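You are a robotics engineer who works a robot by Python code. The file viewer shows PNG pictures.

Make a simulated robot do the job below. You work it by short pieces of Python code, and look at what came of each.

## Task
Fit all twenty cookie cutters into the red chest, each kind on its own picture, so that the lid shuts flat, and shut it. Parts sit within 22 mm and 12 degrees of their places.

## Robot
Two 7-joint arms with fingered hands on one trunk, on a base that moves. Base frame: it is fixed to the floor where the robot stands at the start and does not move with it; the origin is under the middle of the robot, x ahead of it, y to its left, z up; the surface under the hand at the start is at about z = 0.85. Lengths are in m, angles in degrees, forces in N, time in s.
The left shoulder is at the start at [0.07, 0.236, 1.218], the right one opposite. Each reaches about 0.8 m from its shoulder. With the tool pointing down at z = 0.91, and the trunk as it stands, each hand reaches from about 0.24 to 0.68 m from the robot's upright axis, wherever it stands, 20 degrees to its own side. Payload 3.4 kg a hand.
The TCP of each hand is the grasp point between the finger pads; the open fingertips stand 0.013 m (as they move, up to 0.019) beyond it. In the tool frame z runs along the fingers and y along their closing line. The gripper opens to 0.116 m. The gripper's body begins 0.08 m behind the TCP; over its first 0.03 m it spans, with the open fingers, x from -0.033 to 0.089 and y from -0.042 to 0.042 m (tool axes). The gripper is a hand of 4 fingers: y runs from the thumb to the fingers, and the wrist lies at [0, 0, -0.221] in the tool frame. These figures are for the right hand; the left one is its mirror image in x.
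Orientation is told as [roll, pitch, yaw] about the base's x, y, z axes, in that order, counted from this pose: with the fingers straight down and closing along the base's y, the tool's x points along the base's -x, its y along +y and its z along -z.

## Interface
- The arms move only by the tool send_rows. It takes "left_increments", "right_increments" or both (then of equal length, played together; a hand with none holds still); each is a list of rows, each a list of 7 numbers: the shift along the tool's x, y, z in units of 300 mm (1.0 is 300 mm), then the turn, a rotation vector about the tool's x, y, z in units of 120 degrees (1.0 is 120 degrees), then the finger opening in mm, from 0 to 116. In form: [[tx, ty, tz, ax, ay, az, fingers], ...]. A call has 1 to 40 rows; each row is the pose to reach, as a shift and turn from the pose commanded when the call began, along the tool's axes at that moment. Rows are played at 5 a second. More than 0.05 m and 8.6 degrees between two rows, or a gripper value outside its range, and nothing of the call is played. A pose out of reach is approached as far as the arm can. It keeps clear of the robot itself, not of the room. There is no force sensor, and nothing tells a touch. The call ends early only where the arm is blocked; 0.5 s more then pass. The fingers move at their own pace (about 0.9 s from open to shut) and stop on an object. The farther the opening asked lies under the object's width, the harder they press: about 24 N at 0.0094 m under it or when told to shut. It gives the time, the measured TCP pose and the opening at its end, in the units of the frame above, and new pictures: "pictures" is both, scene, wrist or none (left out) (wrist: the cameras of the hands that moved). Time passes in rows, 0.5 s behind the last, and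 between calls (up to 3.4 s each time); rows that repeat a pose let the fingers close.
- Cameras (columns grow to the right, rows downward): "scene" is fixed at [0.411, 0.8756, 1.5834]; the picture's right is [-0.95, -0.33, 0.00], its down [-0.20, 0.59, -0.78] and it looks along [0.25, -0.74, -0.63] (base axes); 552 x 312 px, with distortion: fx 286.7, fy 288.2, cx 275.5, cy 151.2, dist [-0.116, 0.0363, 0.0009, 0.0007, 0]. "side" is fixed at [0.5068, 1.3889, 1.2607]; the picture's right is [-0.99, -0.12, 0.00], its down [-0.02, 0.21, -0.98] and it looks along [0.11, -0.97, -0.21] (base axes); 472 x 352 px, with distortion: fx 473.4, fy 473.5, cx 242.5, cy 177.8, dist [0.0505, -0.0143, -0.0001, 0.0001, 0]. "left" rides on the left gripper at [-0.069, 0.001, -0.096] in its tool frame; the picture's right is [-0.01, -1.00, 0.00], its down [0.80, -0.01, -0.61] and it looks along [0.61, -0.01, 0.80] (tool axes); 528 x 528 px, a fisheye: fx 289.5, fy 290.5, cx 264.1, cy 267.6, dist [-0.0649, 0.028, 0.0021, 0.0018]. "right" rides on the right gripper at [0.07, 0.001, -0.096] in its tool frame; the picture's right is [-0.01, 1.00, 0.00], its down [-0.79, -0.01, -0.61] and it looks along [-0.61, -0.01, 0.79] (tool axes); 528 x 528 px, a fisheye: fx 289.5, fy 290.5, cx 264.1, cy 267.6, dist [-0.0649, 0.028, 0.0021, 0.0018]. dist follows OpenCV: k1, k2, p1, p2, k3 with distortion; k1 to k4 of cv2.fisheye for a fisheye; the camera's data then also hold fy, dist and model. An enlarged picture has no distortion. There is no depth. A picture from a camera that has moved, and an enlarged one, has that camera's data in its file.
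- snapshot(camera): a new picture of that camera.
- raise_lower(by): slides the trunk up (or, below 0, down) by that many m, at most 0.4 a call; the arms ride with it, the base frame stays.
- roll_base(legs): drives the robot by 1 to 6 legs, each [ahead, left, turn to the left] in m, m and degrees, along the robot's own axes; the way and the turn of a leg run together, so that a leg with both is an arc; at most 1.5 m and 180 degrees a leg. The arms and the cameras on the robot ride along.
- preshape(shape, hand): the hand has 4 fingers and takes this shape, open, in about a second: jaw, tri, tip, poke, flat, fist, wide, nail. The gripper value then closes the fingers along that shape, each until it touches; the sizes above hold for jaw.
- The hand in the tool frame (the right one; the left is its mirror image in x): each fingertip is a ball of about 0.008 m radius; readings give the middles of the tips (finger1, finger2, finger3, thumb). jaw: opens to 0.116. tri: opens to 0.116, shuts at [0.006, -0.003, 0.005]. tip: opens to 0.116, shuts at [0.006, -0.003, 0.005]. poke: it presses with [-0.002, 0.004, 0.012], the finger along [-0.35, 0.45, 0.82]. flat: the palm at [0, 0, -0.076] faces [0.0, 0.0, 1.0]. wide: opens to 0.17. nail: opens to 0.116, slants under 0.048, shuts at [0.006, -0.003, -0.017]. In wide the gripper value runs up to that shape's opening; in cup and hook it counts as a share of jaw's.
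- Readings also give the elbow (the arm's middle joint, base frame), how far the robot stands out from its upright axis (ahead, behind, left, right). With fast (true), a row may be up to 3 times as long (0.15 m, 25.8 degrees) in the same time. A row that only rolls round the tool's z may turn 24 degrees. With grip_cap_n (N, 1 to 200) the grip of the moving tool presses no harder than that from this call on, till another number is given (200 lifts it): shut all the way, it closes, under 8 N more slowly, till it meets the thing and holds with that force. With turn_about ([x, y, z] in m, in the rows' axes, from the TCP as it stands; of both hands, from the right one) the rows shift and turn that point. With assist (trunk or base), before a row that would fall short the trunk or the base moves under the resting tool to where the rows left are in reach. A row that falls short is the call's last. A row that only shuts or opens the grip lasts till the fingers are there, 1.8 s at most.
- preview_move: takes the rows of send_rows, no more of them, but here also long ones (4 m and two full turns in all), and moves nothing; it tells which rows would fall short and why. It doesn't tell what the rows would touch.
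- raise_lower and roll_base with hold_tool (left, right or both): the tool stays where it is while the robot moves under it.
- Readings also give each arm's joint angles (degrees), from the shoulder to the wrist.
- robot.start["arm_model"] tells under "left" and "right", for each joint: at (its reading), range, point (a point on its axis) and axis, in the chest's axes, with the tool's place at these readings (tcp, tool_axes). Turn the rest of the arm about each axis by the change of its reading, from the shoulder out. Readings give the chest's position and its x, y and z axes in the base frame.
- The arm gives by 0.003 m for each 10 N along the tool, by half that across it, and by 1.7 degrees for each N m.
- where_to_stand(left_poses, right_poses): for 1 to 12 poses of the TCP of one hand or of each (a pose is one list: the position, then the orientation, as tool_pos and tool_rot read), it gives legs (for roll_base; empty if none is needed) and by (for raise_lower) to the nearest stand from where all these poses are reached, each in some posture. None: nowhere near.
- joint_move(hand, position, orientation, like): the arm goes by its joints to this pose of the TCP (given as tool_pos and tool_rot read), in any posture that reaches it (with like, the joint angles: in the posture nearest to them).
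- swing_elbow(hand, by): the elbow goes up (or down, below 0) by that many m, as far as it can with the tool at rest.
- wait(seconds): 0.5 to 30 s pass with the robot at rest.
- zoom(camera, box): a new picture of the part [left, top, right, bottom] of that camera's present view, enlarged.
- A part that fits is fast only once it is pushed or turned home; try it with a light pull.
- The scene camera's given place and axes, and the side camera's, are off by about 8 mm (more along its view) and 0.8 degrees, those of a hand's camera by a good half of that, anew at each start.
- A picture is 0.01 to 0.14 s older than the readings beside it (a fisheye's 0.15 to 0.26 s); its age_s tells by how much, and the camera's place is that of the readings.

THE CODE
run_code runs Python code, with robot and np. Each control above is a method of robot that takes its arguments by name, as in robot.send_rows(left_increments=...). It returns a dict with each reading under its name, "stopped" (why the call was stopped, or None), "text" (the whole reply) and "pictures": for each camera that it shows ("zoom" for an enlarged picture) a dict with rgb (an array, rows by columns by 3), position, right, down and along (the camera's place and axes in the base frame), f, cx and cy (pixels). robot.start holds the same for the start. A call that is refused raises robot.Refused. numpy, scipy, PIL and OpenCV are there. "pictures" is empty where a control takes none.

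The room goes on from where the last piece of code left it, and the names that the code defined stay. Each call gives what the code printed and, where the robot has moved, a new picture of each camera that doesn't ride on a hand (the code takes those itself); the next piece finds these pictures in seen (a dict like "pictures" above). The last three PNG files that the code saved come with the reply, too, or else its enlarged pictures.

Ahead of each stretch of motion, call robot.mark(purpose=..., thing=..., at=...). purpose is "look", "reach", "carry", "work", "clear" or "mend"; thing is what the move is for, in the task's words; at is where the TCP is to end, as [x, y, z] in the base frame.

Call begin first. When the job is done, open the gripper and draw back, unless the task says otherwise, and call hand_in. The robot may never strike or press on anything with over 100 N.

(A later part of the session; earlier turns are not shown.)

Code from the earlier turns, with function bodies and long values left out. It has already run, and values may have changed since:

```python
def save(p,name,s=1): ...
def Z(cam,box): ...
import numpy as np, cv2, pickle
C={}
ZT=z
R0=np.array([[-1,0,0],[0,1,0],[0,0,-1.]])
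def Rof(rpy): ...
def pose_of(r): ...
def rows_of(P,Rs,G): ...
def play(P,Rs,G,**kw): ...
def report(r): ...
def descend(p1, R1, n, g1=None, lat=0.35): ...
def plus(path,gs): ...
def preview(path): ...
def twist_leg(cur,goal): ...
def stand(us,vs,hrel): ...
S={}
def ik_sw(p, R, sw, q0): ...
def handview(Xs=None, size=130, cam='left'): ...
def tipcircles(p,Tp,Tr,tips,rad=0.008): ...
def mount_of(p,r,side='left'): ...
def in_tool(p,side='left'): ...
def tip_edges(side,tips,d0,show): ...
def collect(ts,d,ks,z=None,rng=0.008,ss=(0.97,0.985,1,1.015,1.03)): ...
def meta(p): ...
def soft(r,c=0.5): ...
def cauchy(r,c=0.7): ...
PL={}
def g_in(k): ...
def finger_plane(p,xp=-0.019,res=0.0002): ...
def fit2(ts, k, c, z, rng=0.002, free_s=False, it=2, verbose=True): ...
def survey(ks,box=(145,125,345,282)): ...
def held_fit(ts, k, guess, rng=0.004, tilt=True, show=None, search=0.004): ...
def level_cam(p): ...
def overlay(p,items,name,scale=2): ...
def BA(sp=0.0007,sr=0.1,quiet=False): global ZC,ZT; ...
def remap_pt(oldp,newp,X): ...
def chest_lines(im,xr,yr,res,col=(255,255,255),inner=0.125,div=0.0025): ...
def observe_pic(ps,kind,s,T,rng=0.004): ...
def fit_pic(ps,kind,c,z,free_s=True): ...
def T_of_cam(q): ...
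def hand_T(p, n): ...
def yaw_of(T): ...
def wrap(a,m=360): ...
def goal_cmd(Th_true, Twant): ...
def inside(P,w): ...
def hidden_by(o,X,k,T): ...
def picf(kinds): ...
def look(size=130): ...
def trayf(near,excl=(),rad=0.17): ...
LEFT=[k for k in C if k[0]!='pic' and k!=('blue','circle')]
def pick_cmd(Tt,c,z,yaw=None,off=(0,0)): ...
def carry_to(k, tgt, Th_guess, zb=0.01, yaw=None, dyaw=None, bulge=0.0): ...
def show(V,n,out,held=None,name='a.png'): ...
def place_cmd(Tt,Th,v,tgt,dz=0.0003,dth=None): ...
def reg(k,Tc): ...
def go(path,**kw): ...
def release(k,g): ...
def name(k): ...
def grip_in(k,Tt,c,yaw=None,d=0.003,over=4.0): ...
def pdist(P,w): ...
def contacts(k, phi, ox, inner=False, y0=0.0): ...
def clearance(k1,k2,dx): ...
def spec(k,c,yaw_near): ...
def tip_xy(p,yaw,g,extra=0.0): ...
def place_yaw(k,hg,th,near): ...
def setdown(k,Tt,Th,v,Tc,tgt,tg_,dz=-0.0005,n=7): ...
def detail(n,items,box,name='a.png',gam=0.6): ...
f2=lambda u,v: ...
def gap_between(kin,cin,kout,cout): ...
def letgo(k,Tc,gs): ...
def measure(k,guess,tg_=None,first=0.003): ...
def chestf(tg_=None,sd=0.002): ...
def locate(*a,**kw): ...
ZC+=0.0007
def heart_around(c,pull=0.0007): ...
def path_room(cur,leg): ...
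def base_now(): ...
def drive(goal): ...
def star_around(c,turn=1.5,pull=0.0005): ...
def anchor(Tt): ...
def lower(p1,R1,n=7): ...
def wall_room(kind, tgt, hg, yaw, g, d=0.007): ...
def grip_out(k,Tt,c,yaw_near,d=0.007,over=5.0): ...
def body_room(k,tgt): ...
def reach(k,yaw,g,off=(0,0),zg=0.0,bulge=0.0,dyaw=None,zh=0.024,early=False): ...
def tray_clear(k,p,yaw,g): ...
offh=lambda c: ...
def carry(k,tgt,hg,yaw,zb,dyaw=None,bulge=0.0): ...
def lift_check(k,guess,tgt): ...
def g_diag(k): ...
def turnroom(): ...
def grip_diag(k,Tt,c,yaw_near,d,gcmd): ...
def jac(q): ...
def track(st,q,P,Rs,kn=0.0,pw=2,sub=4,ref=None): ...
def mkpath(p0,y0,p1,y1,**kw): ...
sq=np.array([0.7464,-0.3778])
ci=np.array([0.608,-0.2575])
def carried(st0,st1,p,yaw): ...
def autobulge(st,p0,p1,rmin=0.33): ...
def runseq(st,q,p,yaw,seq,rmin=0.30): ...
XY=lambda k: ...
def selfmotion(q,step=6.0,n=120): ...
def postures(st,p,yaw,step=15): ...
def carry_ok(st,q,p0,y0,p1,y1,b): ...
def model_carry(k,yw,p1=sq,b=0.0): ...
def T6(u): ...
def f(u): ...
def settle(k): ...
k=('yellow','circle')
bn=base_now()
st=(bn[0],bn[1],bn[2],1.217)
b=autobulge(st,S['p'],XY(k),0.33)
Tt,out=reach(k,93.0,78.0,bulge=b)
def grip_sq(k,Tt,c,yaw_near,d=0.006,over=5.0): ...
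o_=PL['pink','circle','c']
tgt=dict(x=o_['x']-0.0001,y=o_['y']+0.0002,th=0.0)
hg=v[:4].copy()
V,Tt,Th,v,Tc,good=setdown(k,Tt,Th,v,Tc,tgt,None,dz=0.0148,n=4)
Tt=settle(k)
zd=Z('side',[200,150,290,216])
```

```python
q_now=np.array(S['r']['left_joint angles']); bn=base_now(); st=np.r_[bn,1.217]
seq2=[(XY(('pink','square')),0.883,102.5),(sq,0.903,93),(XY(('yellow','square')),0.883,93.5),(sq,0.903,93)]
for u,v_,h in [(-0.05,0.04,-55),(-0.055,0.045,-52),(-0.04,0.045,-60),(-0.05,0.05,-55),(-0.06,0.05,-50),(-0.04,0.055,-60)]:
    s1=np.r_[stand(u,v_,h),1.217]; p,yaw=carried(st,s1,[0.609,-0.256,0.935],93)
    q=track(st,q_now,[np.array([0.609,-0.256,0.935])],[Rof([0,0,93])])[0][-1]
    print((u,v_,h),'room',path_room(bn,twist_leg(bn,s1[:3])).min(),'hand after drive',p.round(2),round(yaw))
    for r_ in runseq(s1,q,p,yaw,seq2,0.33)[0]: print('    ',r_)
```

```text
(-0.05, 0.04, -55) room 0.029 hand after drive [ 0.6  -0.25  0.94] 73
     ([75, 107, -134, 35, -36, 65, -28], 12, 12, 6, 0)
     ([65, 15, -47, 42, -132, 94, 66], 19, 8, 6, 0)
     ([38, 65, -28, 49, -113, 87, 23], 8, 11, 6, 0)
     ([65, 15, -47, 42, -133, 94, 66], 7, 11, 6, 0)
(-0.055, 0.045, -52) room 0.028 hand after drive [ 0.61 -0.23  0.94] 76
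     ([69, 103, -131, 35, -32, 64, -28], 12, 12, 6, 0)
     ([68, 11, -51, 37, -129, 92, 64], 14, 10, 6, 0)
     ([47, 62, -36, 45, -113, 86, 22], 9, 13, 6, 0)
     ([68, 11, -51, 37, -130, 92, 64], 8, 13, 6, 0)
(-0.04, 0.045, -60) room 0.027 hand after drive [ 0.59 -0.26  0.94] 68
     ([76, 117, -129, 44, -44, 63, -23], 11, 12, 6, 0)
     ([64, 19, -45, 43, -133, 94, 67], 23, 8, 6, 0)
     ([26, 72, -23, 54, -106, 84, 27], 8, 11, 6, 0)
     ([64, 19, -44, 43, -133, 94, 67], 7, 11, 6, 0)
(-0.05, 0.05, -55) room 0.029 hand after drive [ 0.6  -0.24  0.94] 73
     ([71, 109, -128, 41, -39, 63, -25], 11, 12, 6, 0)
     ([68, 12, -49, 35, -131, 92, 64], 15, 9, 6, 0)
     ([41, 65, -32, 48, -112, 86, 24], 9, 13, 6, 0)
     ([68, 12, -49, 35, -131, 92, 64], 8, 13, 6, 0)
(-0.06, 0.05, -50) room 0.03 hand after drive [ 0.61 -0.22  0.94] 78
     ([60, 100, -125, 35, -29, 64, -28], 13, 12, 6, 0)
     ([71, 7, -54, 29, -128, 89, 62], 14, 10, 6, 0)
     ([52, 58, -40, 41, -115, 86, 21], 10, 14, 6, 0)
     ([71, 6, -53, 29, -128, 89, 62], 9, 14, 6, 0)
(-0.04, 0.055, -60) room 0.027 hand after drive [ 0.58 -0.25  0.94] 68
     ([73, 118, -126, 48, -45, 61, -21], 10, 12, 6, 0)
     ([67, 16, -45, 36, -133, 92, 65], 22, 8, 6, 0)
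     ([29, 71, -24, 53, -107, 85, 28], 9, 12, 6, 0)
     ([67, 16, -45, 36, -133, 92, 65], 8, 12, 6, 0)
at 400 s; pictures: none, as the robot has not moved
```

```python
P,Rs,G=descend(S['p']+[0,0,0.03],S['R'],3); go((P,Rs,[71,71,91.0]))
k=('pink','square'); robot.mark(purpose='reach',thing=name(k),at=[C[k]['x'],C[k]['y'],ZT])
drive(stand(-0.045,0.042,-57))
bn=base_now(); st=(bn[0],bn[1],bn[2],1.217)
b=autobulge(st,S['p'],XY(k),0.33); print(b, runseq(np.array(st),np.array(S['r']['left_joint angles']),S['p'],yaw_of(S['R']@R0.T),seq2,0.33)[0])
Tt,out=reach(k,102.5,91.0,bulge=b,early=True); print(out[k])
```

```text
t 401.0 stopped=None pos [ 0.6082 -0.2563  0.935 ] rot [-0.2, -0.1, 92.7] gap 92.4 | err mm [-1.3  1.5 -0.8] deg [ 0.11 -0.19 -0.3 ] | q [  48   49  -52  114 -113  103   83] elbow z 1.099 chest z 1.217
leg [ -0.088   0.157 -21.815] least room 0.027
base [  0.158  -0.063 -48.547] off goal [-0.001  0.004  0.153] shoulder u,v -0.045 0.047 room 0.027
t 403.0 stopped=None pos [ 0.5981 -0.2515  0.9353] rot [-0.2, -0.2, 70.9] gap 92.5 | err mm [ 1.4  0.3 -0.5] deg [ 0.12 -0.25 -0.44] | q [  48   49  -52  114 -113  103   83] elbow z 1.102 chest z 1.219
-0.08 [([73, 112, -129, 42, -41, 63, -24], 11, 12, 6, 0), ([66, 15, -47, 40, -132, 93, 66], 19, 8, 6, 0), ([35, 68, -28, 51, -110, 86, 25], 8, 12, 6, 0), ([66, 15, -47, 40, -132, 93, 66], 8, 12, 6, 0)]
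t 408.4 stopped=None pos [0.7377 0.4586 0.9066] rot [-0.3, 0.1, 102.1] gap 92.5 | err mm [ 4.4 -0.7 -0.8] deg [-0.03 -0.31 -0.4 ] | q [  67  115 -120   45  -43   64  -23] elbow z 1.242 chest z 1.218
t 408.9 stopped=None pos [0.7377 0.4585 0.9066] rot [-0.3, 0.1, 102.1] gap 92.5 | err mm [ 4.4 -0.8 -0.8] deg [-0.03 -0.31 -0.4 ] | q [  67  115 -120   46  -43   64  -23] elbow z 1.247 chest z 1.218
 hand true - commanded mm [ 3.8 -0.5 -0. ] yaw -0.51
   (pink, square) [0.5 0.5] deg -0.1 good 120 of 127, 144 all
[[-0.019, 0.0525, 0.0051], [0.0191, 0.0533, 0.0059], [0.0193, -0.0536, 0.0052], [-0.018, -0.0531, 0.0049]]
{'x': np.float64(0.7338226829325755), 'y': np.float64(0.45979919049120177), 'th': np.float64(12.39806471388616)}
at 409 s; pictures: scene, side, a.png
```

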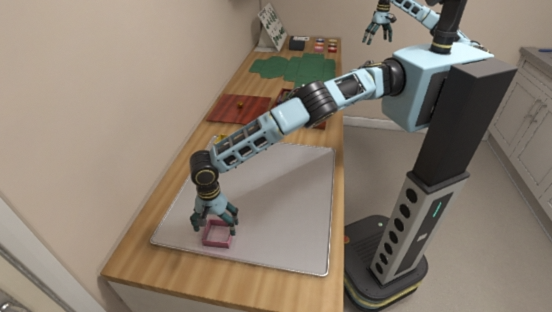

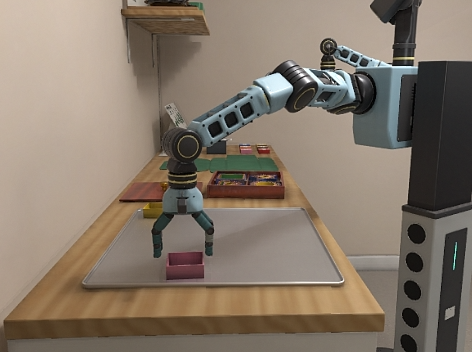

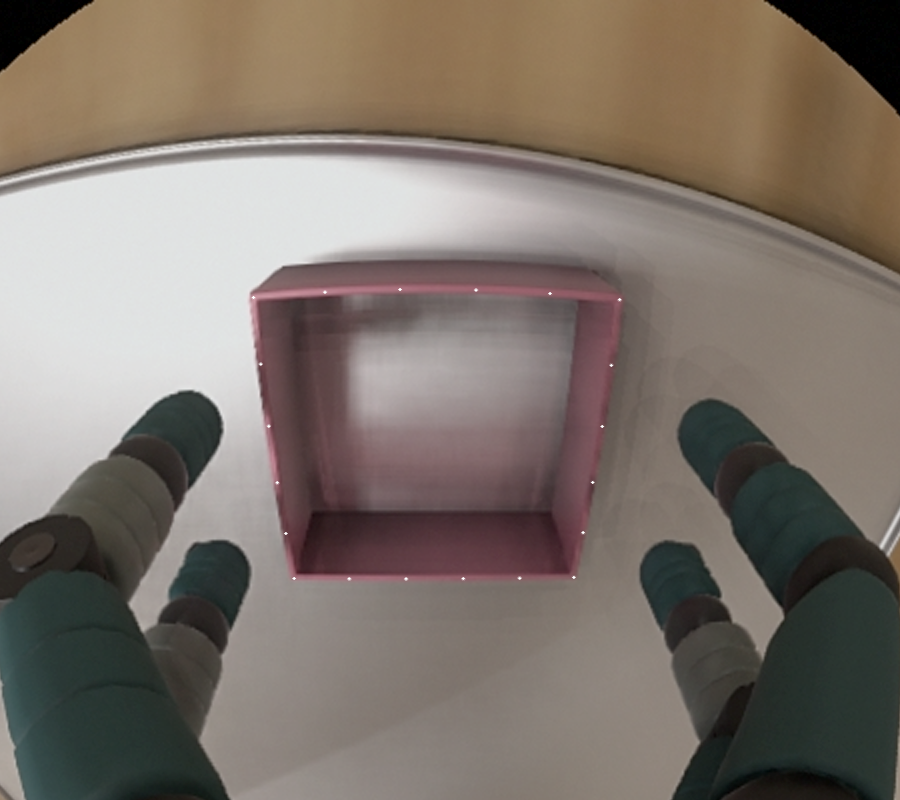

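```python
e,d_,m=model_carry(k,93)
o_=PL['green','square','c']; tgt=dict(x=o_['x'],y=o_['y']+0.0001,th=2.9)
grip_sq(k,Tt,out[k],102.5,d=0.006)
v,good=lift_check(k,(0,0,0.0,-90),tgt); print(S['r']['left_fingertips'])
assert good>0.4 and v[2]>-0.0015
hg=v[:4].copy(); yw=place_yaw(k,hg,tgt['th'],93); print(yw)
carry(k,tgt,hg,yw,0.040,vmax=0.038)
V,Tt,Th,v,Tc,good=measure(k,tuple(hg),('green','square','c')); print(S['r']['left_fingertips'])
```

```text
model carry: err 0.1 step 21 margin 8 end [  65.   14.  -46.   38. -134.   91.   65.]
t 411.7 stopped=None pos [0.7347 0.459  0.8836] rot [-0.2, 0.1, 102.5] gap 74.0 | err mm [ 4.6 -1.3  1.2] deg [-0.05 -0.22 -0.41] | q [  73  113 -128   43  -41   62  -24] elbow z 1.228 chest z 1.218
expected 77.9 [[-0.0189, 0.0444, 0.0051], [0.0193, 0.0445, 0.0059], [0.0189, -0.046, 0.0049], [-0.0186, -0.0463, 0.0044]]
t 412.8 stopped=None pos [0.7345 0.4596 0.903 ] rot [-0.2, 0.1, 102.5] gap 74.3 | err mm [ 4.4 -0.7  0.6] deg [-0.05 -0.22 -0.41] | q [  67  116 -121   46  -42   63  -23] elbow z 1.245 chest z 1.218
held ('pink', 'square') xyz mm [0.5 0.  0.8] yaw -89.9 tilt -0.3 -0.3 good 0.75
[[-0.0189, 0.0444, 0.0051], [0.0193, 0.0445, 0.0059], [0.0189, -0.046, 0.0049], [-0.0186, -0.0463, 0.0044]]
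92.7588101568248
t 420.1 stopped=None pos [ 0.7429 -0.3774  0.9297] rot [-0.3, 0.1, 92.6] gap 74.8 | err mm [-2.4 -0.8  0.2] deg [-0.09 -0.3  -0.16] | q [  67   19  -49   49 -128   97   70] elbow z 1.130 chest z 1.217
t 420.6 stopped=None pos [ 0.7428 -0.3774  0.9297] rot [-0.3, 0.1, 92.5] gap 74.8 | err mm [-2.5 -0.8  0.2] deg [-0.09 -0.3  -0.26] | q [  67   19  -49   49 -128   97   70] elbow z 1.130 chest z 1.217
held ('pink', 'square') xyz mm [ 0.5 -0.5  0.1] yaw -90.0 tilt 0.4 -0.3 good 0.91
 hand true - commanded mm [-2.  -0.1  0. ] yaw -0.22
   (pic, square) [-0.1 -0.1] deg -0.1 good 123 of 123, 140 all; (blue, circle, c) [-0.2  0.3] deg 0.0 good 43 of 43, 96 all; (orange, circle, c) [-0.3  0.4] deg 0.0 good 35 of 41, 96 all; (green, circle, c) [-0.1  0.2] deg -0.0 good 43 of 43, 96 all; (yellow, star, c) [-0. -0.] deg -0.0 good 50 of 50, 50 all; (pink, star, c) [-0.  -0.1] deg -0.1 good 66 of 67, 80 all; (pink, heart, c) [-3.3 -0.2] deg -0.7 good 11 of 11, 64 all; (green, heart, c) [0.9 1.8] deg -2.3 good 39 of 39, 92 all; (green, star, c) [-0.1 -0.1] deg -0.2 good 73 of 79, 110 all; (orange, star, c) [-0.   0.1] deg -0.2 good 81 of 92, 140 all; (blue, star, c) [ 1.4 -1.1] deg -0.3 good 95 of 103, 170 all; (orange, heart, c) [-0.  -2.3] deg 0.7 good 67 of 67, 120 all; (blue, heart, c) [ 0.1 -0.1] deg 0.1 good 81 of 81, 148 all; (pink, circle, c) [0.  0.1] deg -0.0 good 43 of 43, 96 all; (blue, square, c) [-0.1  0.2] deg 0.0 good 70 of 70, 204 all; (orange, square, c) [0.  0.1] deg 0.0 good 57 of 57, 184 all; (green, square, c) [-0.6 -0.2] deg 0.7 good 84 of 84, 164 all; (yellow, circle, c) [-0.3  0.3] deg 0.0 good 42 of 42, 96 all
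held rim in base [ 0.7437 -0.3761  0.9295] yaw 2.5 above seat mm 39.3
[[-0.0196, 0.0438, 0.005], [0.0193, 0.0445, 0.0059], [0.0188, -0.045, 0.0049], [-0.018, -0.0452, 0.0049]]
at 421 s; pictures: scene, side, a.png
```

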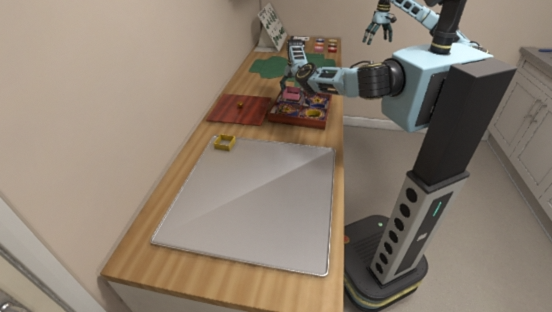

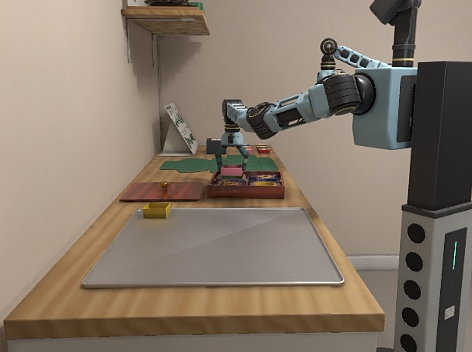

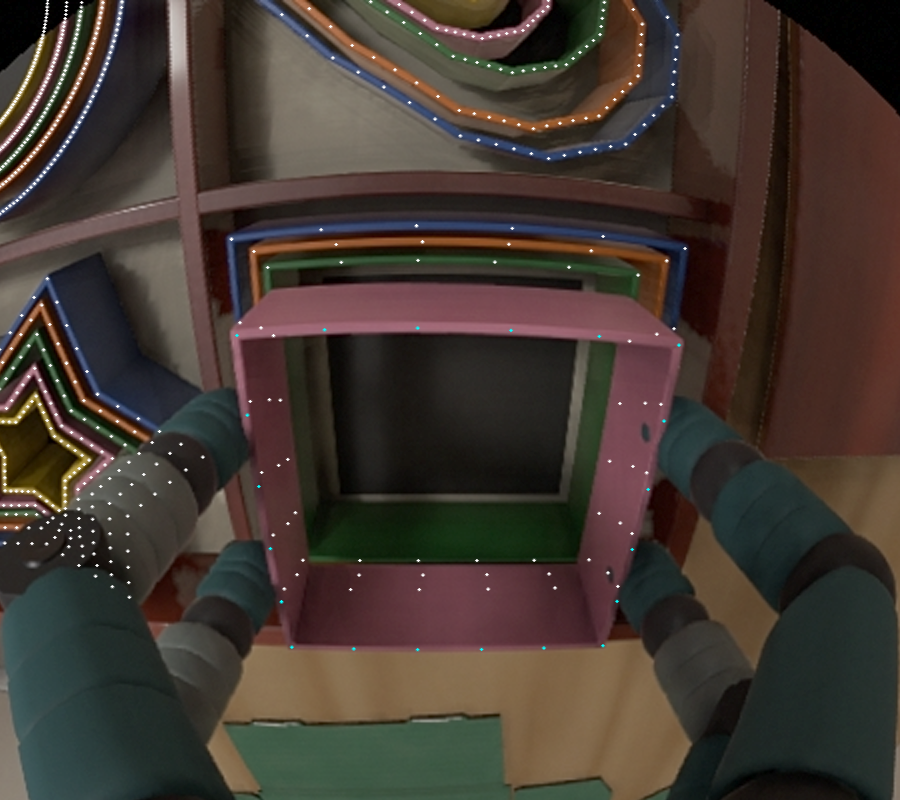

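```python
o_.update(x=0.7449,y=-0.3762,th=2.9,new=False); tgt=dict(x=0.7449,y=-0.3762,th=2.9)
V,Tt,Th,v,Tc,good=setdown(k,Tt,Th,v,Tc,tgt,None,dz=0.0142,n=5)
gp=gap_between(k,dict(x=Tc[0,3],y=Tc[1,3],th=yaw_of(Tc)),('green','square'),o_); print('gap',gp)
assert gp>0.3 and Tc[2,3]-ZC<0.0175
reg(k,Tc); robot.mark(purpose='clear',thing=name(k),at=[float(a) for a in S['p']+[0,0,0.03]])
play([S['p']]*2,[S['R']]*2,[85.5]*2); print(S['r']['left_fingertips'])
Tt=settle(k)
zd=Z('side',[200,150,290,216]); save(zd,'c.png',2)
```

```text
move mm [  1.3  -0.2 -25.1] turn 0.38
t 422.0 stopped=None pos [ 0.7464 -0.3768  0.9061] rot [-0.3, 0.1, 92.5] gap 74.8 | err mm [-0.1 -0.1  1.7] deg [-0.09 -0.3  -0.64] | q [  66   18  -50   45 -129   94   68] elbow z 1.124 chest z 1.217
t 422.5 stopped=None pos [ 0.7463 -0.3768  0.9061] rot [-0.3, 0.1, 92.5] gap 74.8 | err mm [-0.2 -0.1  1.7] deg [-0.09 -0.3  -0.64] | q [  66   18  -50   45 -129   94   68] elbow z 1.124 chest z 1.217
held ('pink', 'square') xyz mm [ 0.5 -0.5  0. ] yaw -90.0 tilt 0.4 -0.1 good 0.90
 hand true - commanded mm [-0.9 -0.7  0.3] yaw -0.62
   (pic, square) [-0.1 -0. ] deg -0.1 good 94 of 94, 140 all; (blue, circle, c) [-0.2  0.3] deg -0.0 good 30 of 30, 96 all; (orange, circle, c) [-0.3  0.4] deg 0.0 good 27 of 27, 96 all; (green, circle, c) [-0.1  0.1] deg -0.0 good 24 of 24, 96 all; (yellow, star, c) [-0.1  0. ] deg -0.0 good 41 of 42, 50 all; (pink, star, c) [-0.2  0.1] deg -0.1 good 58 of 58, 80 all; (pink, heart, c) [-3.1 -0.1] deg -1.4 good 5 of 5, 64 all; (green, heart, c) [1.  1.7] deg -2.0 good 24 of 24, 92 all; (green, star, c) [-0.1  0.1] deg -0.1 good 62 of 72, 110 all; (orange, star, c) [-0.1  0.1] deg 0.0 good 68 of 79, 140 all; (blue, star, c) [ 1.3 -1.2] deg -0.1 good 93 of 96, 170 all; (orange, heart, c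) [ 0.1 -2.3] deg 0.6 good 54 of 54, 120 all; (blue, heart, c) [ 0.2 -0.1] deg 0.1 good 66 of 66, 148 all; (pink, circle, c) [0.1 0. ] deg 0.0 good 17 of 19, 96 all; (blue, square, c) [0.  0.2] deg -0.0 good 103 of 109, 204 all; (orange, square, c) [0. 0.] deg -0.0 good 90 of 94, 184 all; (green, square, c) [-0.1 -0.1] deg -0.0 good 46 of 46, 164 all; (yellow, circle, c) [-0.1  0.1] deg -0.0 good 13 of 13, 96 all
held rim in base [ 0.7461 -0.3769  0.9047] yaw 2.5 above seat mm 14.5
off target mm [ 1.2 -0.7] deg -0.4
gap 1.5801287446801024
t 423.6 stopped=None pos [ 0.7463 -0.3768  0.9062] rot [-0.3, 0.1, 92.5] gap 85.8 | err mm [-0.2 -0.1  1.8] deg [-0.09 -0.3  -0.64] | q [  66   18  -50   45 -129   94   68] elbow z 1.124 chest z 1.217
[[-0.0192, 0.0507, 0.0049], [0.0188, 0.0502, 0.0056], [0.0189, -0.0504, 0.005], [-0.0184, -0.05, 0.0047]]
 hand true - commanded mm [-0.9 -0.8  0.5] yaw -0.66
   (blue, circle, c) [-0.2  0.3] deg 0.0 good 31 of 31, 96 all; (orange, circle, c) [-0.4  0.4] deg 0.0 good 27 of 27, 96 all; (green, circle, c) [-0.2  0.1] deg -0.0 good 24 of 24, 96 all; (yellow, star, c) [-0.2  0.1] deg -0.0 good 40 of 42, 50 all; (pink, star, c) [-0.2  0.1] deg -0.1 good 54 of 56, 80 all; (pink, heart, c) [-3.1 -0.1] deg -1.3 good 5 of 5, 64 all; (green, heart, c) [1.1 1.7] deg -2.0 good 24 of 24, 92 all; (green, star, c) [-0.1  0.1] deg -0.1 good 57 of 70, 110 all; (orange, star, c) [-0.1  0.1] deg 0.1 good 64 of 76, 140 all; (blue, star, c) [ 1.3 -1.2] deg -0.1 good 92 of 94, 170 all; (orange, heart, c) [ 0.2 -2.4] deg 0.7 good 54 of 54, 120 all; (blue, heart, c) [ 0.3 -0.2] deg 0.1 good 66 of 66, 148 all; (pink, circle, c) [-0.  0.] deg 0.0 good 18 of 19, 96 all; (blue, square, c) [ 0.  -0.1] deg -0.1 good 161 of 162, 204 all; (orange, square, c) [ 0.  -0.1]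 deg -0.1 good 154 of 160, 184 all; (green, square, c) [-0.2 -0.2] deg -0.2 good 164 of 164, 164 all; (yellow, circle, c) [-0.2  0.2] deg 0.0 good 13 of 13, 96 all; (pink, square, c) [ 0.5 -0.1] deg 0.6 good 77 of 81, 144 all
('blue', 'square', 'c') 0.7467 -0.3781 3.0
('orange', 'square', 'c') 0.7468 -0.377 2.9
('green', 'square', 'c') 0.7447 -0.3764 2.7
('pink', 'square', 'c') 0.7466 -0.377 3.0
at 424 s; pictures: scene, side, a.png, b.png, c.png
```

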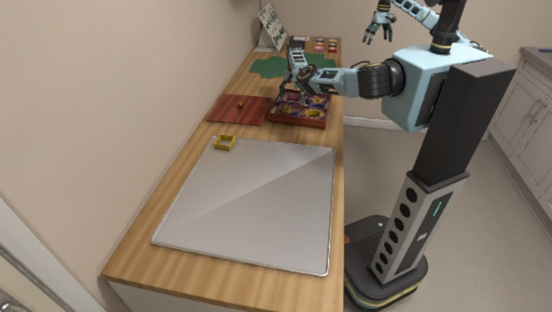

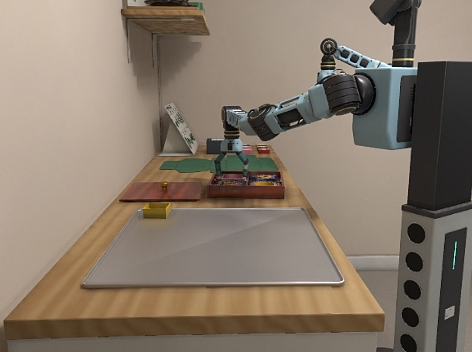

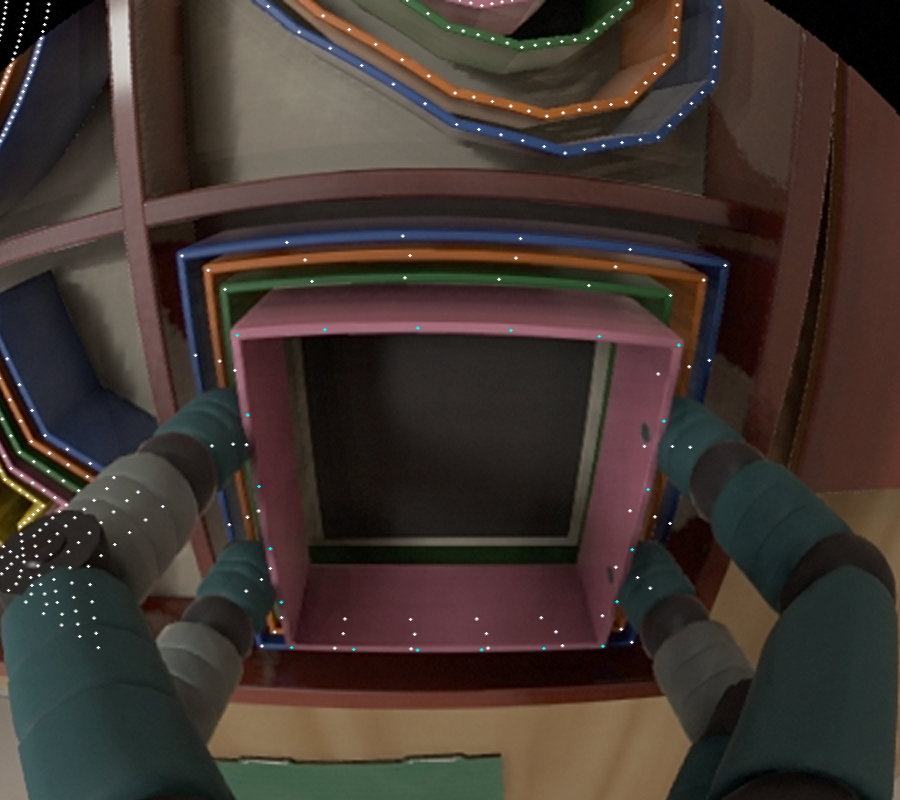

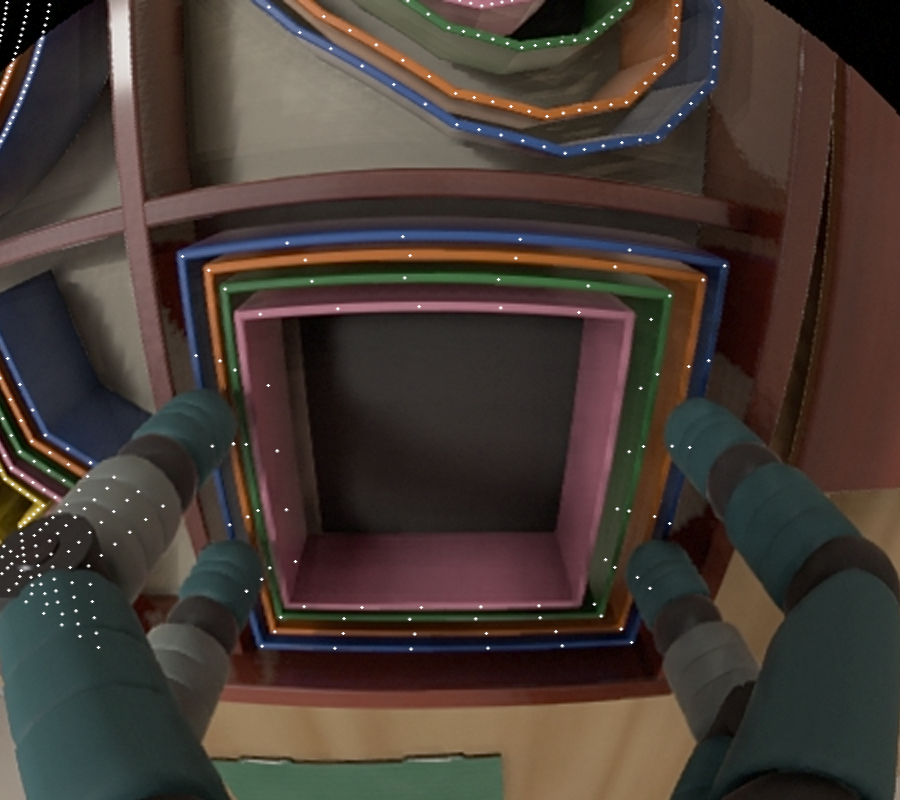

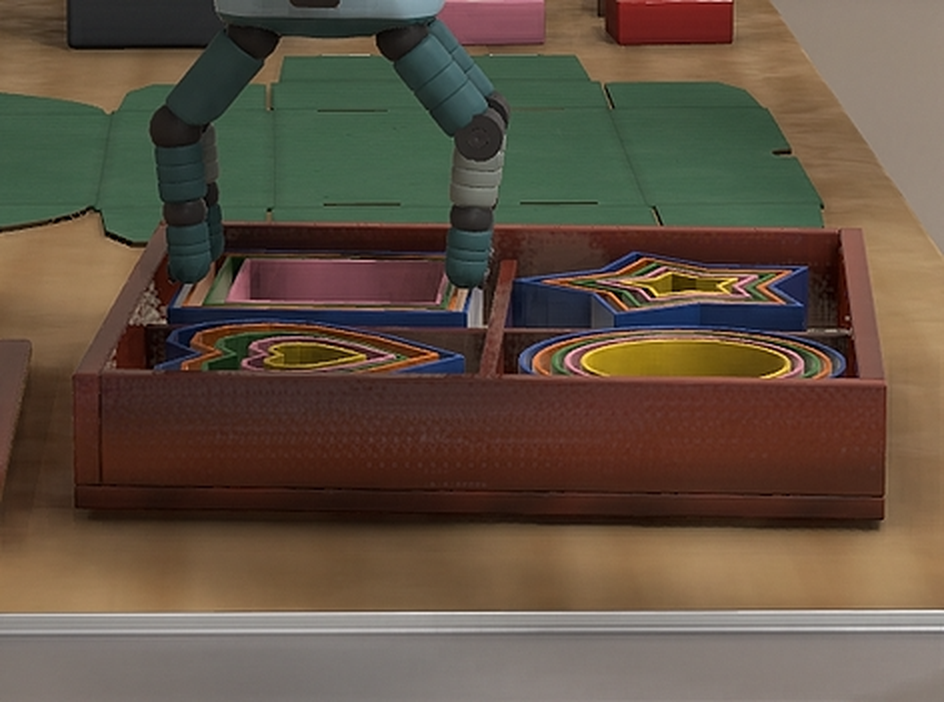

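```python
V=handview(None,130); Th,v,good=held_fit(V,k,(0.5e-3,0.002,-0.0145,-90),search=0.005)
Tc=Tt@Th; print(Tc[:3,3].round(4),yaw_of(Tc),(Tc[2,3]-ZC)*1000)
PL['pink','square','c'].update(x=Tc[0,3],y=Tc[1,3],th=yaw_of(Tc)); Tt=settle(k)
print(gap_between(k,PL[k+('c',)],('green','square'),PL['green','square','c']))
```

```text
held ('pink', 'square') xyz mm [  0.3   3.3 -14.9] yaw -89.5 tilt 0.3 0.1 good 0.99
[ 0.7423 -0.3774  0.89  ] 3.0079431784517534 -0.2672654957628362
 hand true - commanded mm [-0.9 -0.8  0.5] yaw -0.66
   (blue, circle, c) [-0.3  0.3] deg 0.0 good 31 of 31, 96 all; (orange, circle, c) [-0.4  0.4] deg -0.0 good 27 of 27, 96 all; (green, circle, c) [-0.2  0.1] deg -0.0 good 24 of 24, 96 all; (yellow, star, c) [-0.1  0.1] deg -0.0 good 40 of 42, 50 all; (pink, star, c) [-0.2  0.1] deg -0.1 good 56 of 56, 80 all; (pink, heart, c) [-3.1 -0.2] deg -1.3 good 5 of 5, 64 all; (green, heart, c) [1.1 1.7] deg -2.0 good 24 of 24, 92 all; (green, star, c) [-0.1  0.1] deg -0.1 good 57 of 71, 110 all; (orange, star, c) [-0.1  0.1] deg 0.0 good 65 of 76, 140 all; (blue, star, c) [ 1.3 -1.2] deg -0.1 good 92 of 94, 170 all; (orange, heart, c) [ 0.2 -2.4] deg 0.7 good 54 of 54, 120 all; (blue, heart, c) [ 0.3 -0.2] deg 0.1 good 66 of 66, 148 all; (pink, circle, c) [-0.   0.1] deg 0.0 good 18 of 19, 96 all; (blue, square, c) [ 0. -0.] deg 0.0 good 162 of 167, 204 all; (orange, square, c) [ 0. -0.] deg 0.0 good 154 of 158, 184 all; (green, square, c) [ 0. -0.] deg 0.0 good 164 of 164, 164 all; (yellow, circle, c) [-0.2  0.2] deg -0.0 good 13 of 13, 96 all; (pink, square, c) [0.  0.1] deg 0.0 good 142 of 144, 144 all
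('blue', 'square', 'c') 0.7467 -0.3781 3.0
('orange', 'square', 'c') 0.7469 -0.377 2.9
('green', 'square', 'c') 0.7447 -0.3764 2.7
('pink', 'square', 'c') 0.7423 -0.3772 3.0
0.3742444511626363
at 424 s; pictures: b.png
```

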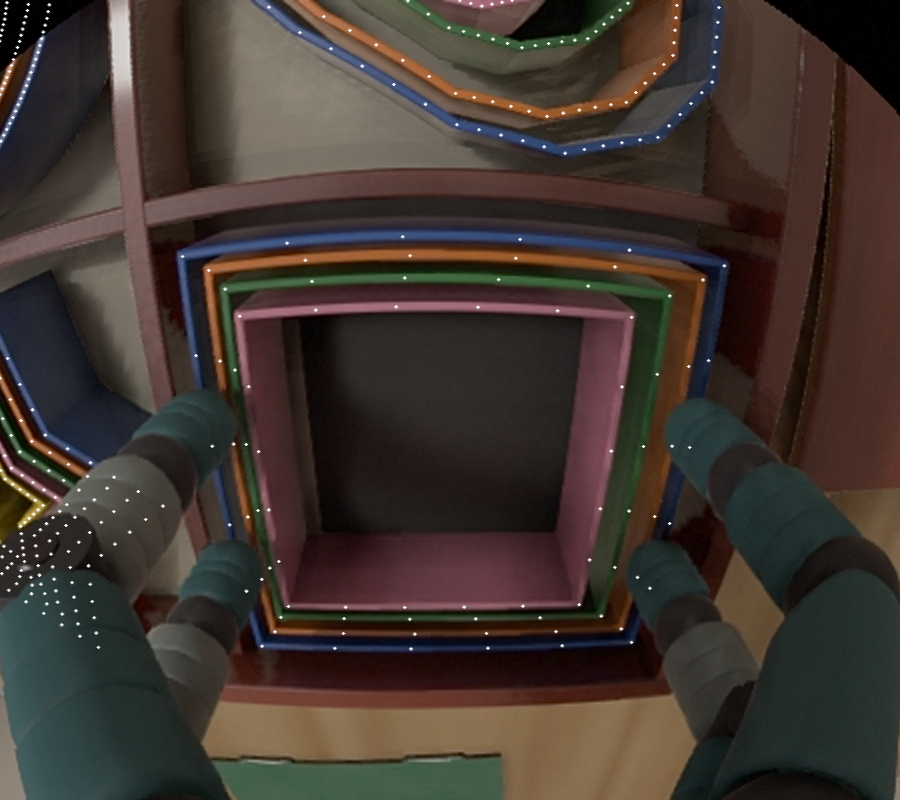

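```python
k=('yellow','square')
Tt,out=reach(k,93.5,81.0,bulge=0.0); print(out[k])
```

```text
t 428.1 stopped=None pos [0.9172 0.0481 0.9078] rot [-0.4, -0.1, 93.0] gap 81.9 | err mm [ 1.7 -1.5  0.4] deg [ 0.12 -0.39 -0.5 ] | q [  37   72  -33   56 -105   87   28] elbow z 1.156 chest z 1.218
t 428.6 stopped=None pos [0.9169 0.048  0.9076] rot [-0.4, -0.1, 93.0] gap 81.9 | err mm [ 1.4 -1.6  0.2] deg [ 0.12 -0.39 -0.5 ] | q [  37   73  -33   56 -105   86   28] elbow z 1.155 chest z 1.218
 hand true - commanded mm [ 0.4 -1.5  1.2] yaw -0.54
   (yellow, square) [ 0.  -0.1] deg -0.2 good 126 of 128, 128 all
[[-0.0188, 0.0484, 0.0057], [0.0184, 0.0478, 0.0049], [0.0188, -0.0484, 0.0051], [-0.0179, -0.0488, 0.0047]]
{'x': np.float64(0.9155634155266159), 'y': np.float64(0.04950000814688646), 'th': np.float64(3.372670430509084)}
at 429 s; pictures: scene, side, a.png
```

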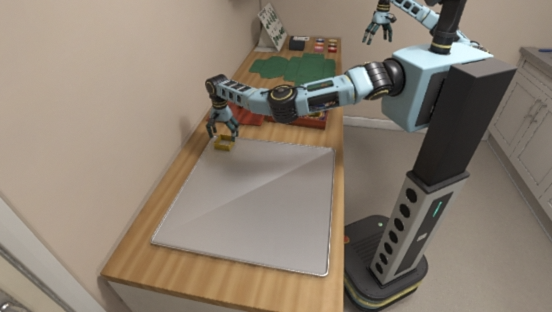

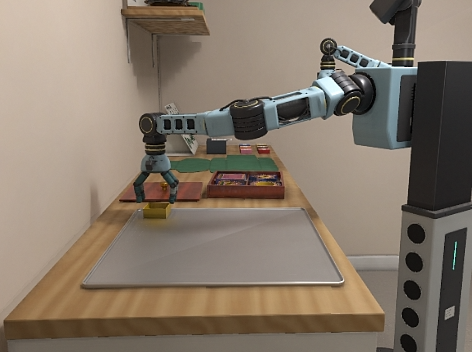

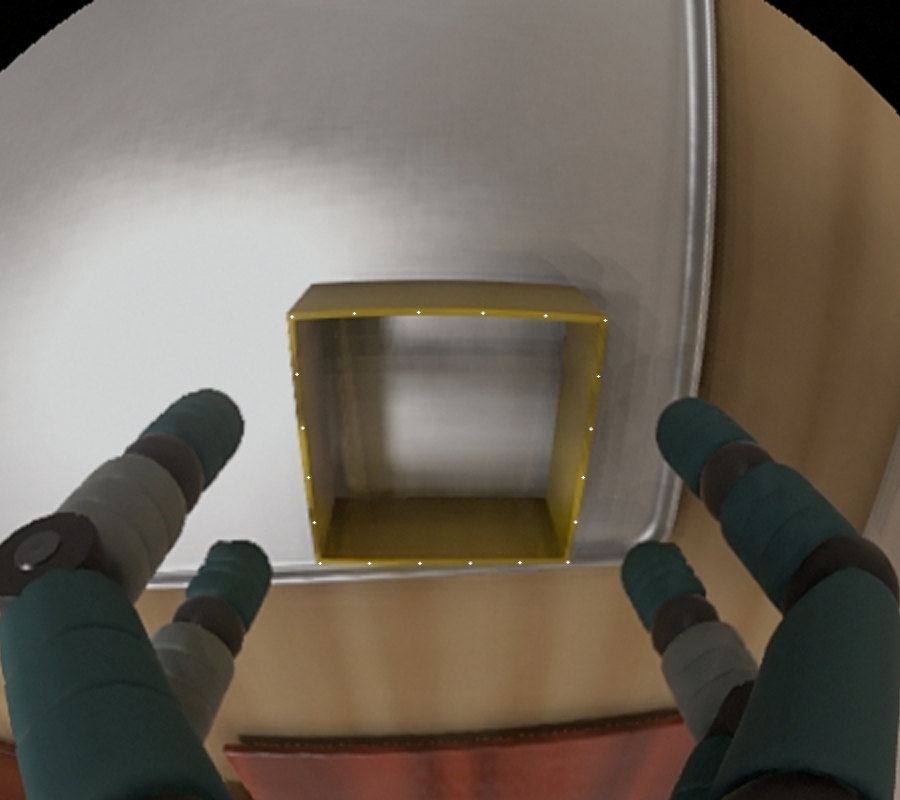

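```python
o_=PL['pink','square','c']; tgt=dict(x=o_['x']+0.0002,y=o_['y'],th=o_['th'])
grip_sq(k,Tt,out[k],93.5,d=0.006)
v,good=lift_check(k,(0,0,0.0,-90),tgt); print(S['r']['left_fingertips'])
assert good>0.4 and v[2]>-0.0015
hg=v[:4].copy(); yw=place_yaw(k,hg,tgt['th'],93); print(yw)
carry(k,tgt,hg,yw,0.038,vmax=0.04)
V,Tt,Th,v,Tc,good=measure(k,tuple(hg)); print(S['r']['left_fingertips'])
```

```text
t 431.3 stopped=None pos [0.9159 0.0483 0.8819] rot [-0.2, 0.0, 93.5] gap 64.2 | err mm [ 0.7 -2.7  0.6] deg [ 0.01 -0.2  -0.41] | q [  36   70  -33   53 -105   84   27] elbow z 1.143 chest z 1.218
expected 68.0 [[-0.0189, 0.0403, 0.0054], [0.0189, 0.0403, 0.0058], [0.0189, -0.041, 0.0053], [-0.0201, -0.0405, 0.0042]]
t 432.4 stopped=None pos [0.917  0.0507 0.9027] rot [-0.3, 0.0, 93.5] gap 64.3 | err mm [ 1.8 -0.3  1.4] deg [ 0.02 -0.3  -0.41] | q [  36   72  -33   56 -105   86   28] elbow z 1.155 chest z 1.218
held ('yellow', 'square') xyz mm [ 0.1 -0.3  1.2] yaw -89.7 tilt -0.1 0.5 good 0.87
[[-0.0189, 0.0403, 0.0054], [0.0189, 0.0403, 0.0058], [0.0189, -0.041, 0.0053], [-0.0201, -0.0405, 0.0042]]
92.73614098861898
t 437.5 stopped=None pos [ 0.742  -0.3775  0.9263] rot [-0.3, 0.1, 92.2] gap 64.3 | err mm [-0.2 -0.2 -0.8] deg [-0.09 -0.3  -0.54] | q [  67   20  -51   48 -126   96   70] elbow z 1.132 chest z 1.218
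t 438.0 stopped=None pos [ 0.7421 -0.3774  0.9263] rot [-0.3, 0.1, 92.2] gap 64.3 | err mm [-0.1 -0.1 -0.8] deg [-0.09 -0.3  -0.54] | q [  67   20  -51   48 -126   96   70] elbow z 1.132 chest z 1.218
held ('yellow', 'square') xyz mm [ 0.2 -0.4  1.2] yaw -89.7 tilt -0.0 0.2 good 0.92
 hand true - commanded mm [-0.9 -0.4 -0.9] yaw -0.57
   (blue, circle, c) [-0.1  0.3] deg 0.0 good 41 of 41, 96 all; (orange, circle, c) [-0.3  0.4] deg -0.0 good 35 of 40, 96 all; (green, circle, c) [-0.1  0.2] deg -0.0 good 41 of 41, 96 all; (yellow, star, c) [-0.1 -0. ] deg -0.0 good 48 of 48, 50 all; (pink, star, c) [-0.1 -0.1] deg -0.1 good 66 of 67, 80 all; (pink, heart, c) [-3.3 -0.2] deg -1.3 good 13 of 13, 64 all; (green, heart, c) [1.  1.7] deg -2.3 good 35 of 35, 92 all; (green, star, c) [-0.1 -0.1] deg -0.2 good 70 of 81, 110 all; (orange, star, c) [-0.1  0. ] deg -0.3 good 83 of 92, 140 all; (blue, star, c) [ 1.4 -1.1] deg -0.3 good 86 of 103, 170 all; (orange, heart, c) [ 0.  -2.4] deg 0.6 good 64 of 64, 120 all; (blue, heart, c) [ 0.1 -0.2] deg 0.1 good 77 of 77, 148 all; (pink, circle, c) [0.1 0.1] deg 0.0 good 41 of 41, 96 all; (blue, square, c) [-0.1  0.1] deg 0.0 good 114 of 117, 204 all; (orange, square, c) [-0.1  0. ] deg 0.0 good 86 of 86, 184 all; (green, square, c) [-0.1  0. ] deg 0.0 good 56 of 56, 164 all; (yellow, circle, c) [-0.2  0.3] deg -0.0 good 40 of 40, 96 all; (pink, square, c) [-0.1  0. ] deg -0.0 good 69 of 69, 144 all
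held rim in base [ 0.7418 -0.3776  0.9273] yaw 2.5 above seat mm 37.1
[[-0.0189, 0.0403, 0.0054], [0.0189, 0.0403, 0.0058], [0.0189, -0.041, 0.0053], [-0.0201, -0.0405, 0.0042]]
at 438 s; pictures: scene, side, a.png
```

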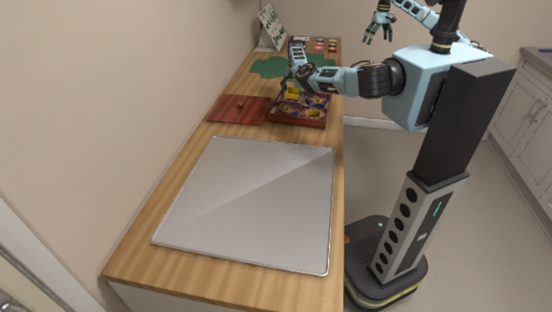

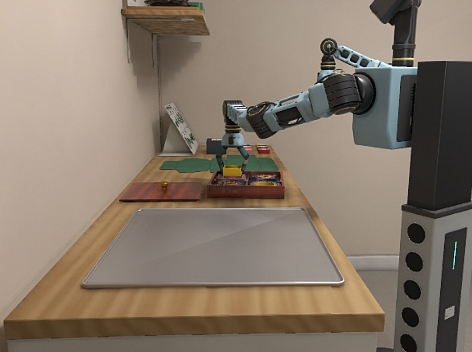

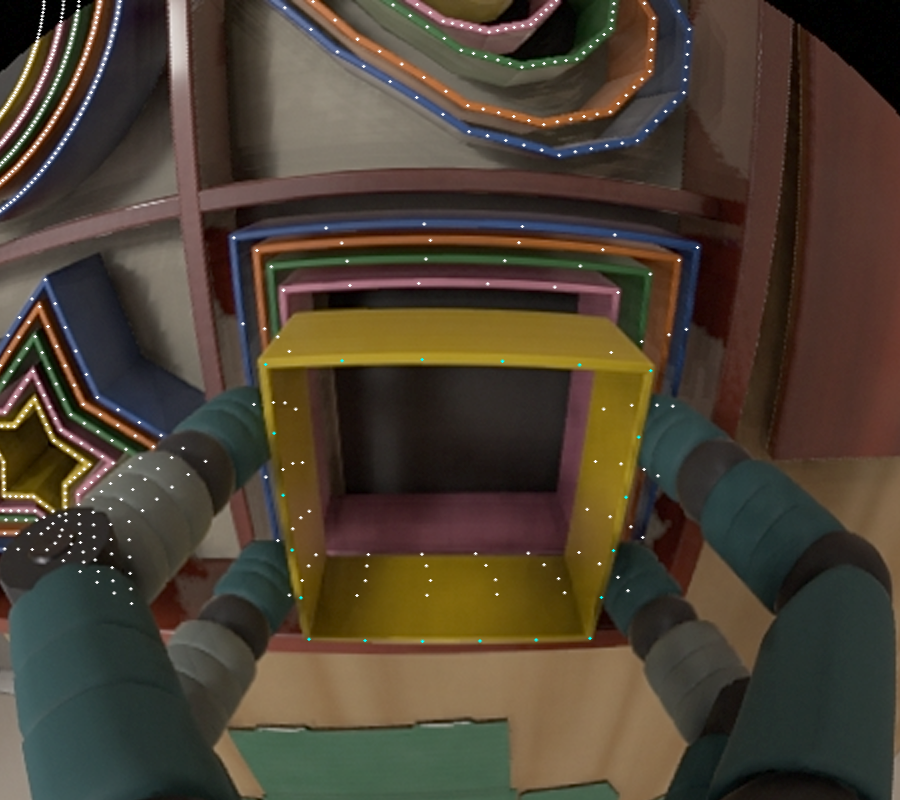

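```python
V,Tt,Th,v,Tc,good=setdown(k,Tt,Th,v,Tc,tgt,None,dz=0.0152,n=4)
gp=gap_between(k,dict(x=Tc[0,3],y=Tc[1,3],th=yaw_of(Tc)),('pink','square'),o_); print('gap',gp)
assert gp>0.3 and Tc[2,3]-ZC<0.0185
reg(k,Tc); robot.mark(purpose='clear',thing=name(k),at=[float(a) for a in S['p']+[0,0,0.03]])
play([S['p']]*2,[S['R']]*2,[75.5]*2); print(S['r']['left_fingertips'])
V=handview(None,130); Th,v,good=held_fit(V,k,(0,0,-0.0145,-90),search=0.005)
Tc=Tt@Th; print(Tc[:3,3].round(4),yaw_of(Tc),(Tc[2,3]-ZC)*1000)
PL[k+('c',)].update(x=Tc[0,3],y=Tc[1,3],th=yaw_of(Tc)); Tt=settle(k)
zd=Z('side',[200,150,290,216]); save(zd,'c.png',2)
```

```text
move mm [  0.8   0.4 -21.9] turn 0.56
t 439.2 stopped=None pos [ 0.7424 -0.3779  0.9044] rot [-0.1, -0.1, 92.7] gap 64.3 | err mm [-0.6 -1.  -0.8] deg [ 0.11 -0.09 -0.59] | q [  66   19  -52   46 -127   93   70] elbow z 1.126 chest z 1.218
t 439.7 stopped=None pos [ 0.7424 -0.3779  0.9044] rot [-0.2, -0.1, 92.7] gap 64.3 | err mm [-0.6 -1.  -0.8] deg [ 0.11 -0.19 -0.59] | q [  66   19  -52   46 -127   93   70] elbow z 1.126 chest z 1.218
held ('yellow', 'square') xyz mm [ 0.1 -0.4  1.2] yaw -89.8 tilt -0.0 0.1 good 0.94
 hand true - commanded mm [-0.9 -0.7 -1. ] yaw -0.67
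   (blue, circle, c) [-0.2  0.3] deg 0.0 good 32 of 32, 96 all; (orange, circle, c) [-0.4  0.4] deg -0.0 good 27 of 27, 96 all; (green, circle, c) [-0.1  0.1] deg -0.0 good 26 of 26, 96 all; (yellow, star, c) [-0.1  0.1] deg -0.1 good 40 of 42, 50 all; (pink, star, c) [-0.2  0.1] deg -0.2 good 55 of 57, 80 all; (pink, heart, c) [-3.3 -0.4] deg -0.8 good 6 of 6, 64 all; (green, heart, c) [0.8 1.4] deg -1.3 good 22 of 23, 92 all; (green, star, c) [-0.1  0.1] deg -0.1 good 61 of 75, 110 all; (orange, star, c) [-0.1  0.2] deg -0.0 good 74 of 83, 140 all; (blue, star, c) [ 1.4 -1.1] deg -0.2 good 95 of 101, 170 all; (orange, heart, c) [ 0.1 -2.5] deg 0.6 good 52 of 52, 120 all; (blue, heart, c) [ 0.2 -0.2] deg 0.0 good 65 of 65, 148 all; (pink, circle, c) [-0.  0.] deg 0.0 good 21 of 21, 96 all; (blue, square, c) [-0.1  0. ] deg -0.0 good 152 of 158, 204 all; (orange, square, c) [-0. -0.] deg -0.0 good 81 of 88, 184 all; (green, square, c) [-0. -0.] deg 0.1 good 85 of 103, 164 all; (yellow, circle, c) [-0.1  0.1] deg 0.0 good 12 of 12, 96 all; (pink, square, c) [-0.1  0.1] deg 0.0 good 23 of 23, 144 all
held rim in base [ 0.7424 -0.3775  0.9054] yaw 2.9 above seat mm 15.2
off target mm [-0.1 -0.2] deg -0.2
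gap 2.6023162485040285
t 440.9 stopped=None pos [ 0.7424 -0.3779  0.9045] rot [-0.2, -0.1, 92.7] gap 75.3 | err mm [-0.6 -1.  -0.7] deg [ 0.11 -0.19 -0.59] | q [  66   19  -52   46 -127   93   70] elbow z 1.126 chest z 1.218
[[-0.0191, 0.0445, 0.0046], [0.0184, 0.0457, 0.0053], [0.0189, -0.0453, 0.0059], [-0.0191, -0.046, 0.0041]]
held ('yellow', 'square') xyz mm [  1.4   0.3 -14.6] yaw -90.4 tilt 0.2 0.1 good 0.99
[ 0.7418 -0.3762  0.8896] 2.195101717658751 -0.6755990683923185
 hand true - commanded mm [-0.9 -0.7 -0.7] yaw -0.66
   (blue, circle, c) [-0.2  0.3] deg -0.0 good 32 of 32, 96 all; (orange, circle, c) [-0.4  0.4] deg 0.0 good 27 of 27, 96 all; (green, circle, c) [-0.2  0.1] deg -0.0 good 26 of 26, 96 all; (yellow, star, c) [-0.2  0.1] deg -0.1 good 39 of 41, 50 all; (pink, star, c) [-0.2  0.1] deg -0.2 good 55 of 56, 80 all; (pink, heart, c) [-3.2 -0.3] deg -0.9 good 6 of 6, 64 all; (green, heart, c) [0.9 1.5] deg -1.3 good 23 of 23, 92 all; (green, star, c) [-0.1  0.1] deg -0.0 good 59 of 73, 110 all; (orange, star, c) [-0.1  0.1] deg 0.0 good 67 of 81, 140 all; (blue, star, c) [ 1.3 -1.2] deg -0.2 good 94 of 97, 170 all; (orange, heart, c) [ 0.2 -2.4] deg 0.6 good 52 of 52, 120 all; (blue, heart, c) [ 0.3 -0.2] deg 0.1 good 66 of 66, 148 all; (pink, circle, c) [-0.1  0.1] deg -0.0 good 21 of 21, 96 all; (blue, square, c) [-0. -0.] deg -0.0 good 156 of 161, 204 all; (orange, square, c) [-0.  -0.1] deg -0.1 good 135 of 138, 184 all; (green, square, c) [-0. -0.] deg -0.0 good 148 of 150, 164 all; (yellow, circle, c) [-0.1  0.2] deg -0.0 good 12 of 12, 96 all; (pink, square, c) [-0.1 -0. ] deg -0.0 good 144 of 144, 144 all; (yellow, square, c) [0.1 0.2] deg 0.0 good 127 of 128, 128 all
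('blue', 'square', 'c') 0.7466 -0.3782 3.0
('orange', 'square', 'c') 0.7468 -0.377 2.8
('green', 'square', 'c') 0.7447 -0.3765 2.7
('pink', 'square', 'c') 0.7422 -0.3773 3.0
('yellow', 'square', 'c') 0.7418 -0.3759 2.2
at 441 s; pictures: scene, side, a.png, b.png, c.png
```

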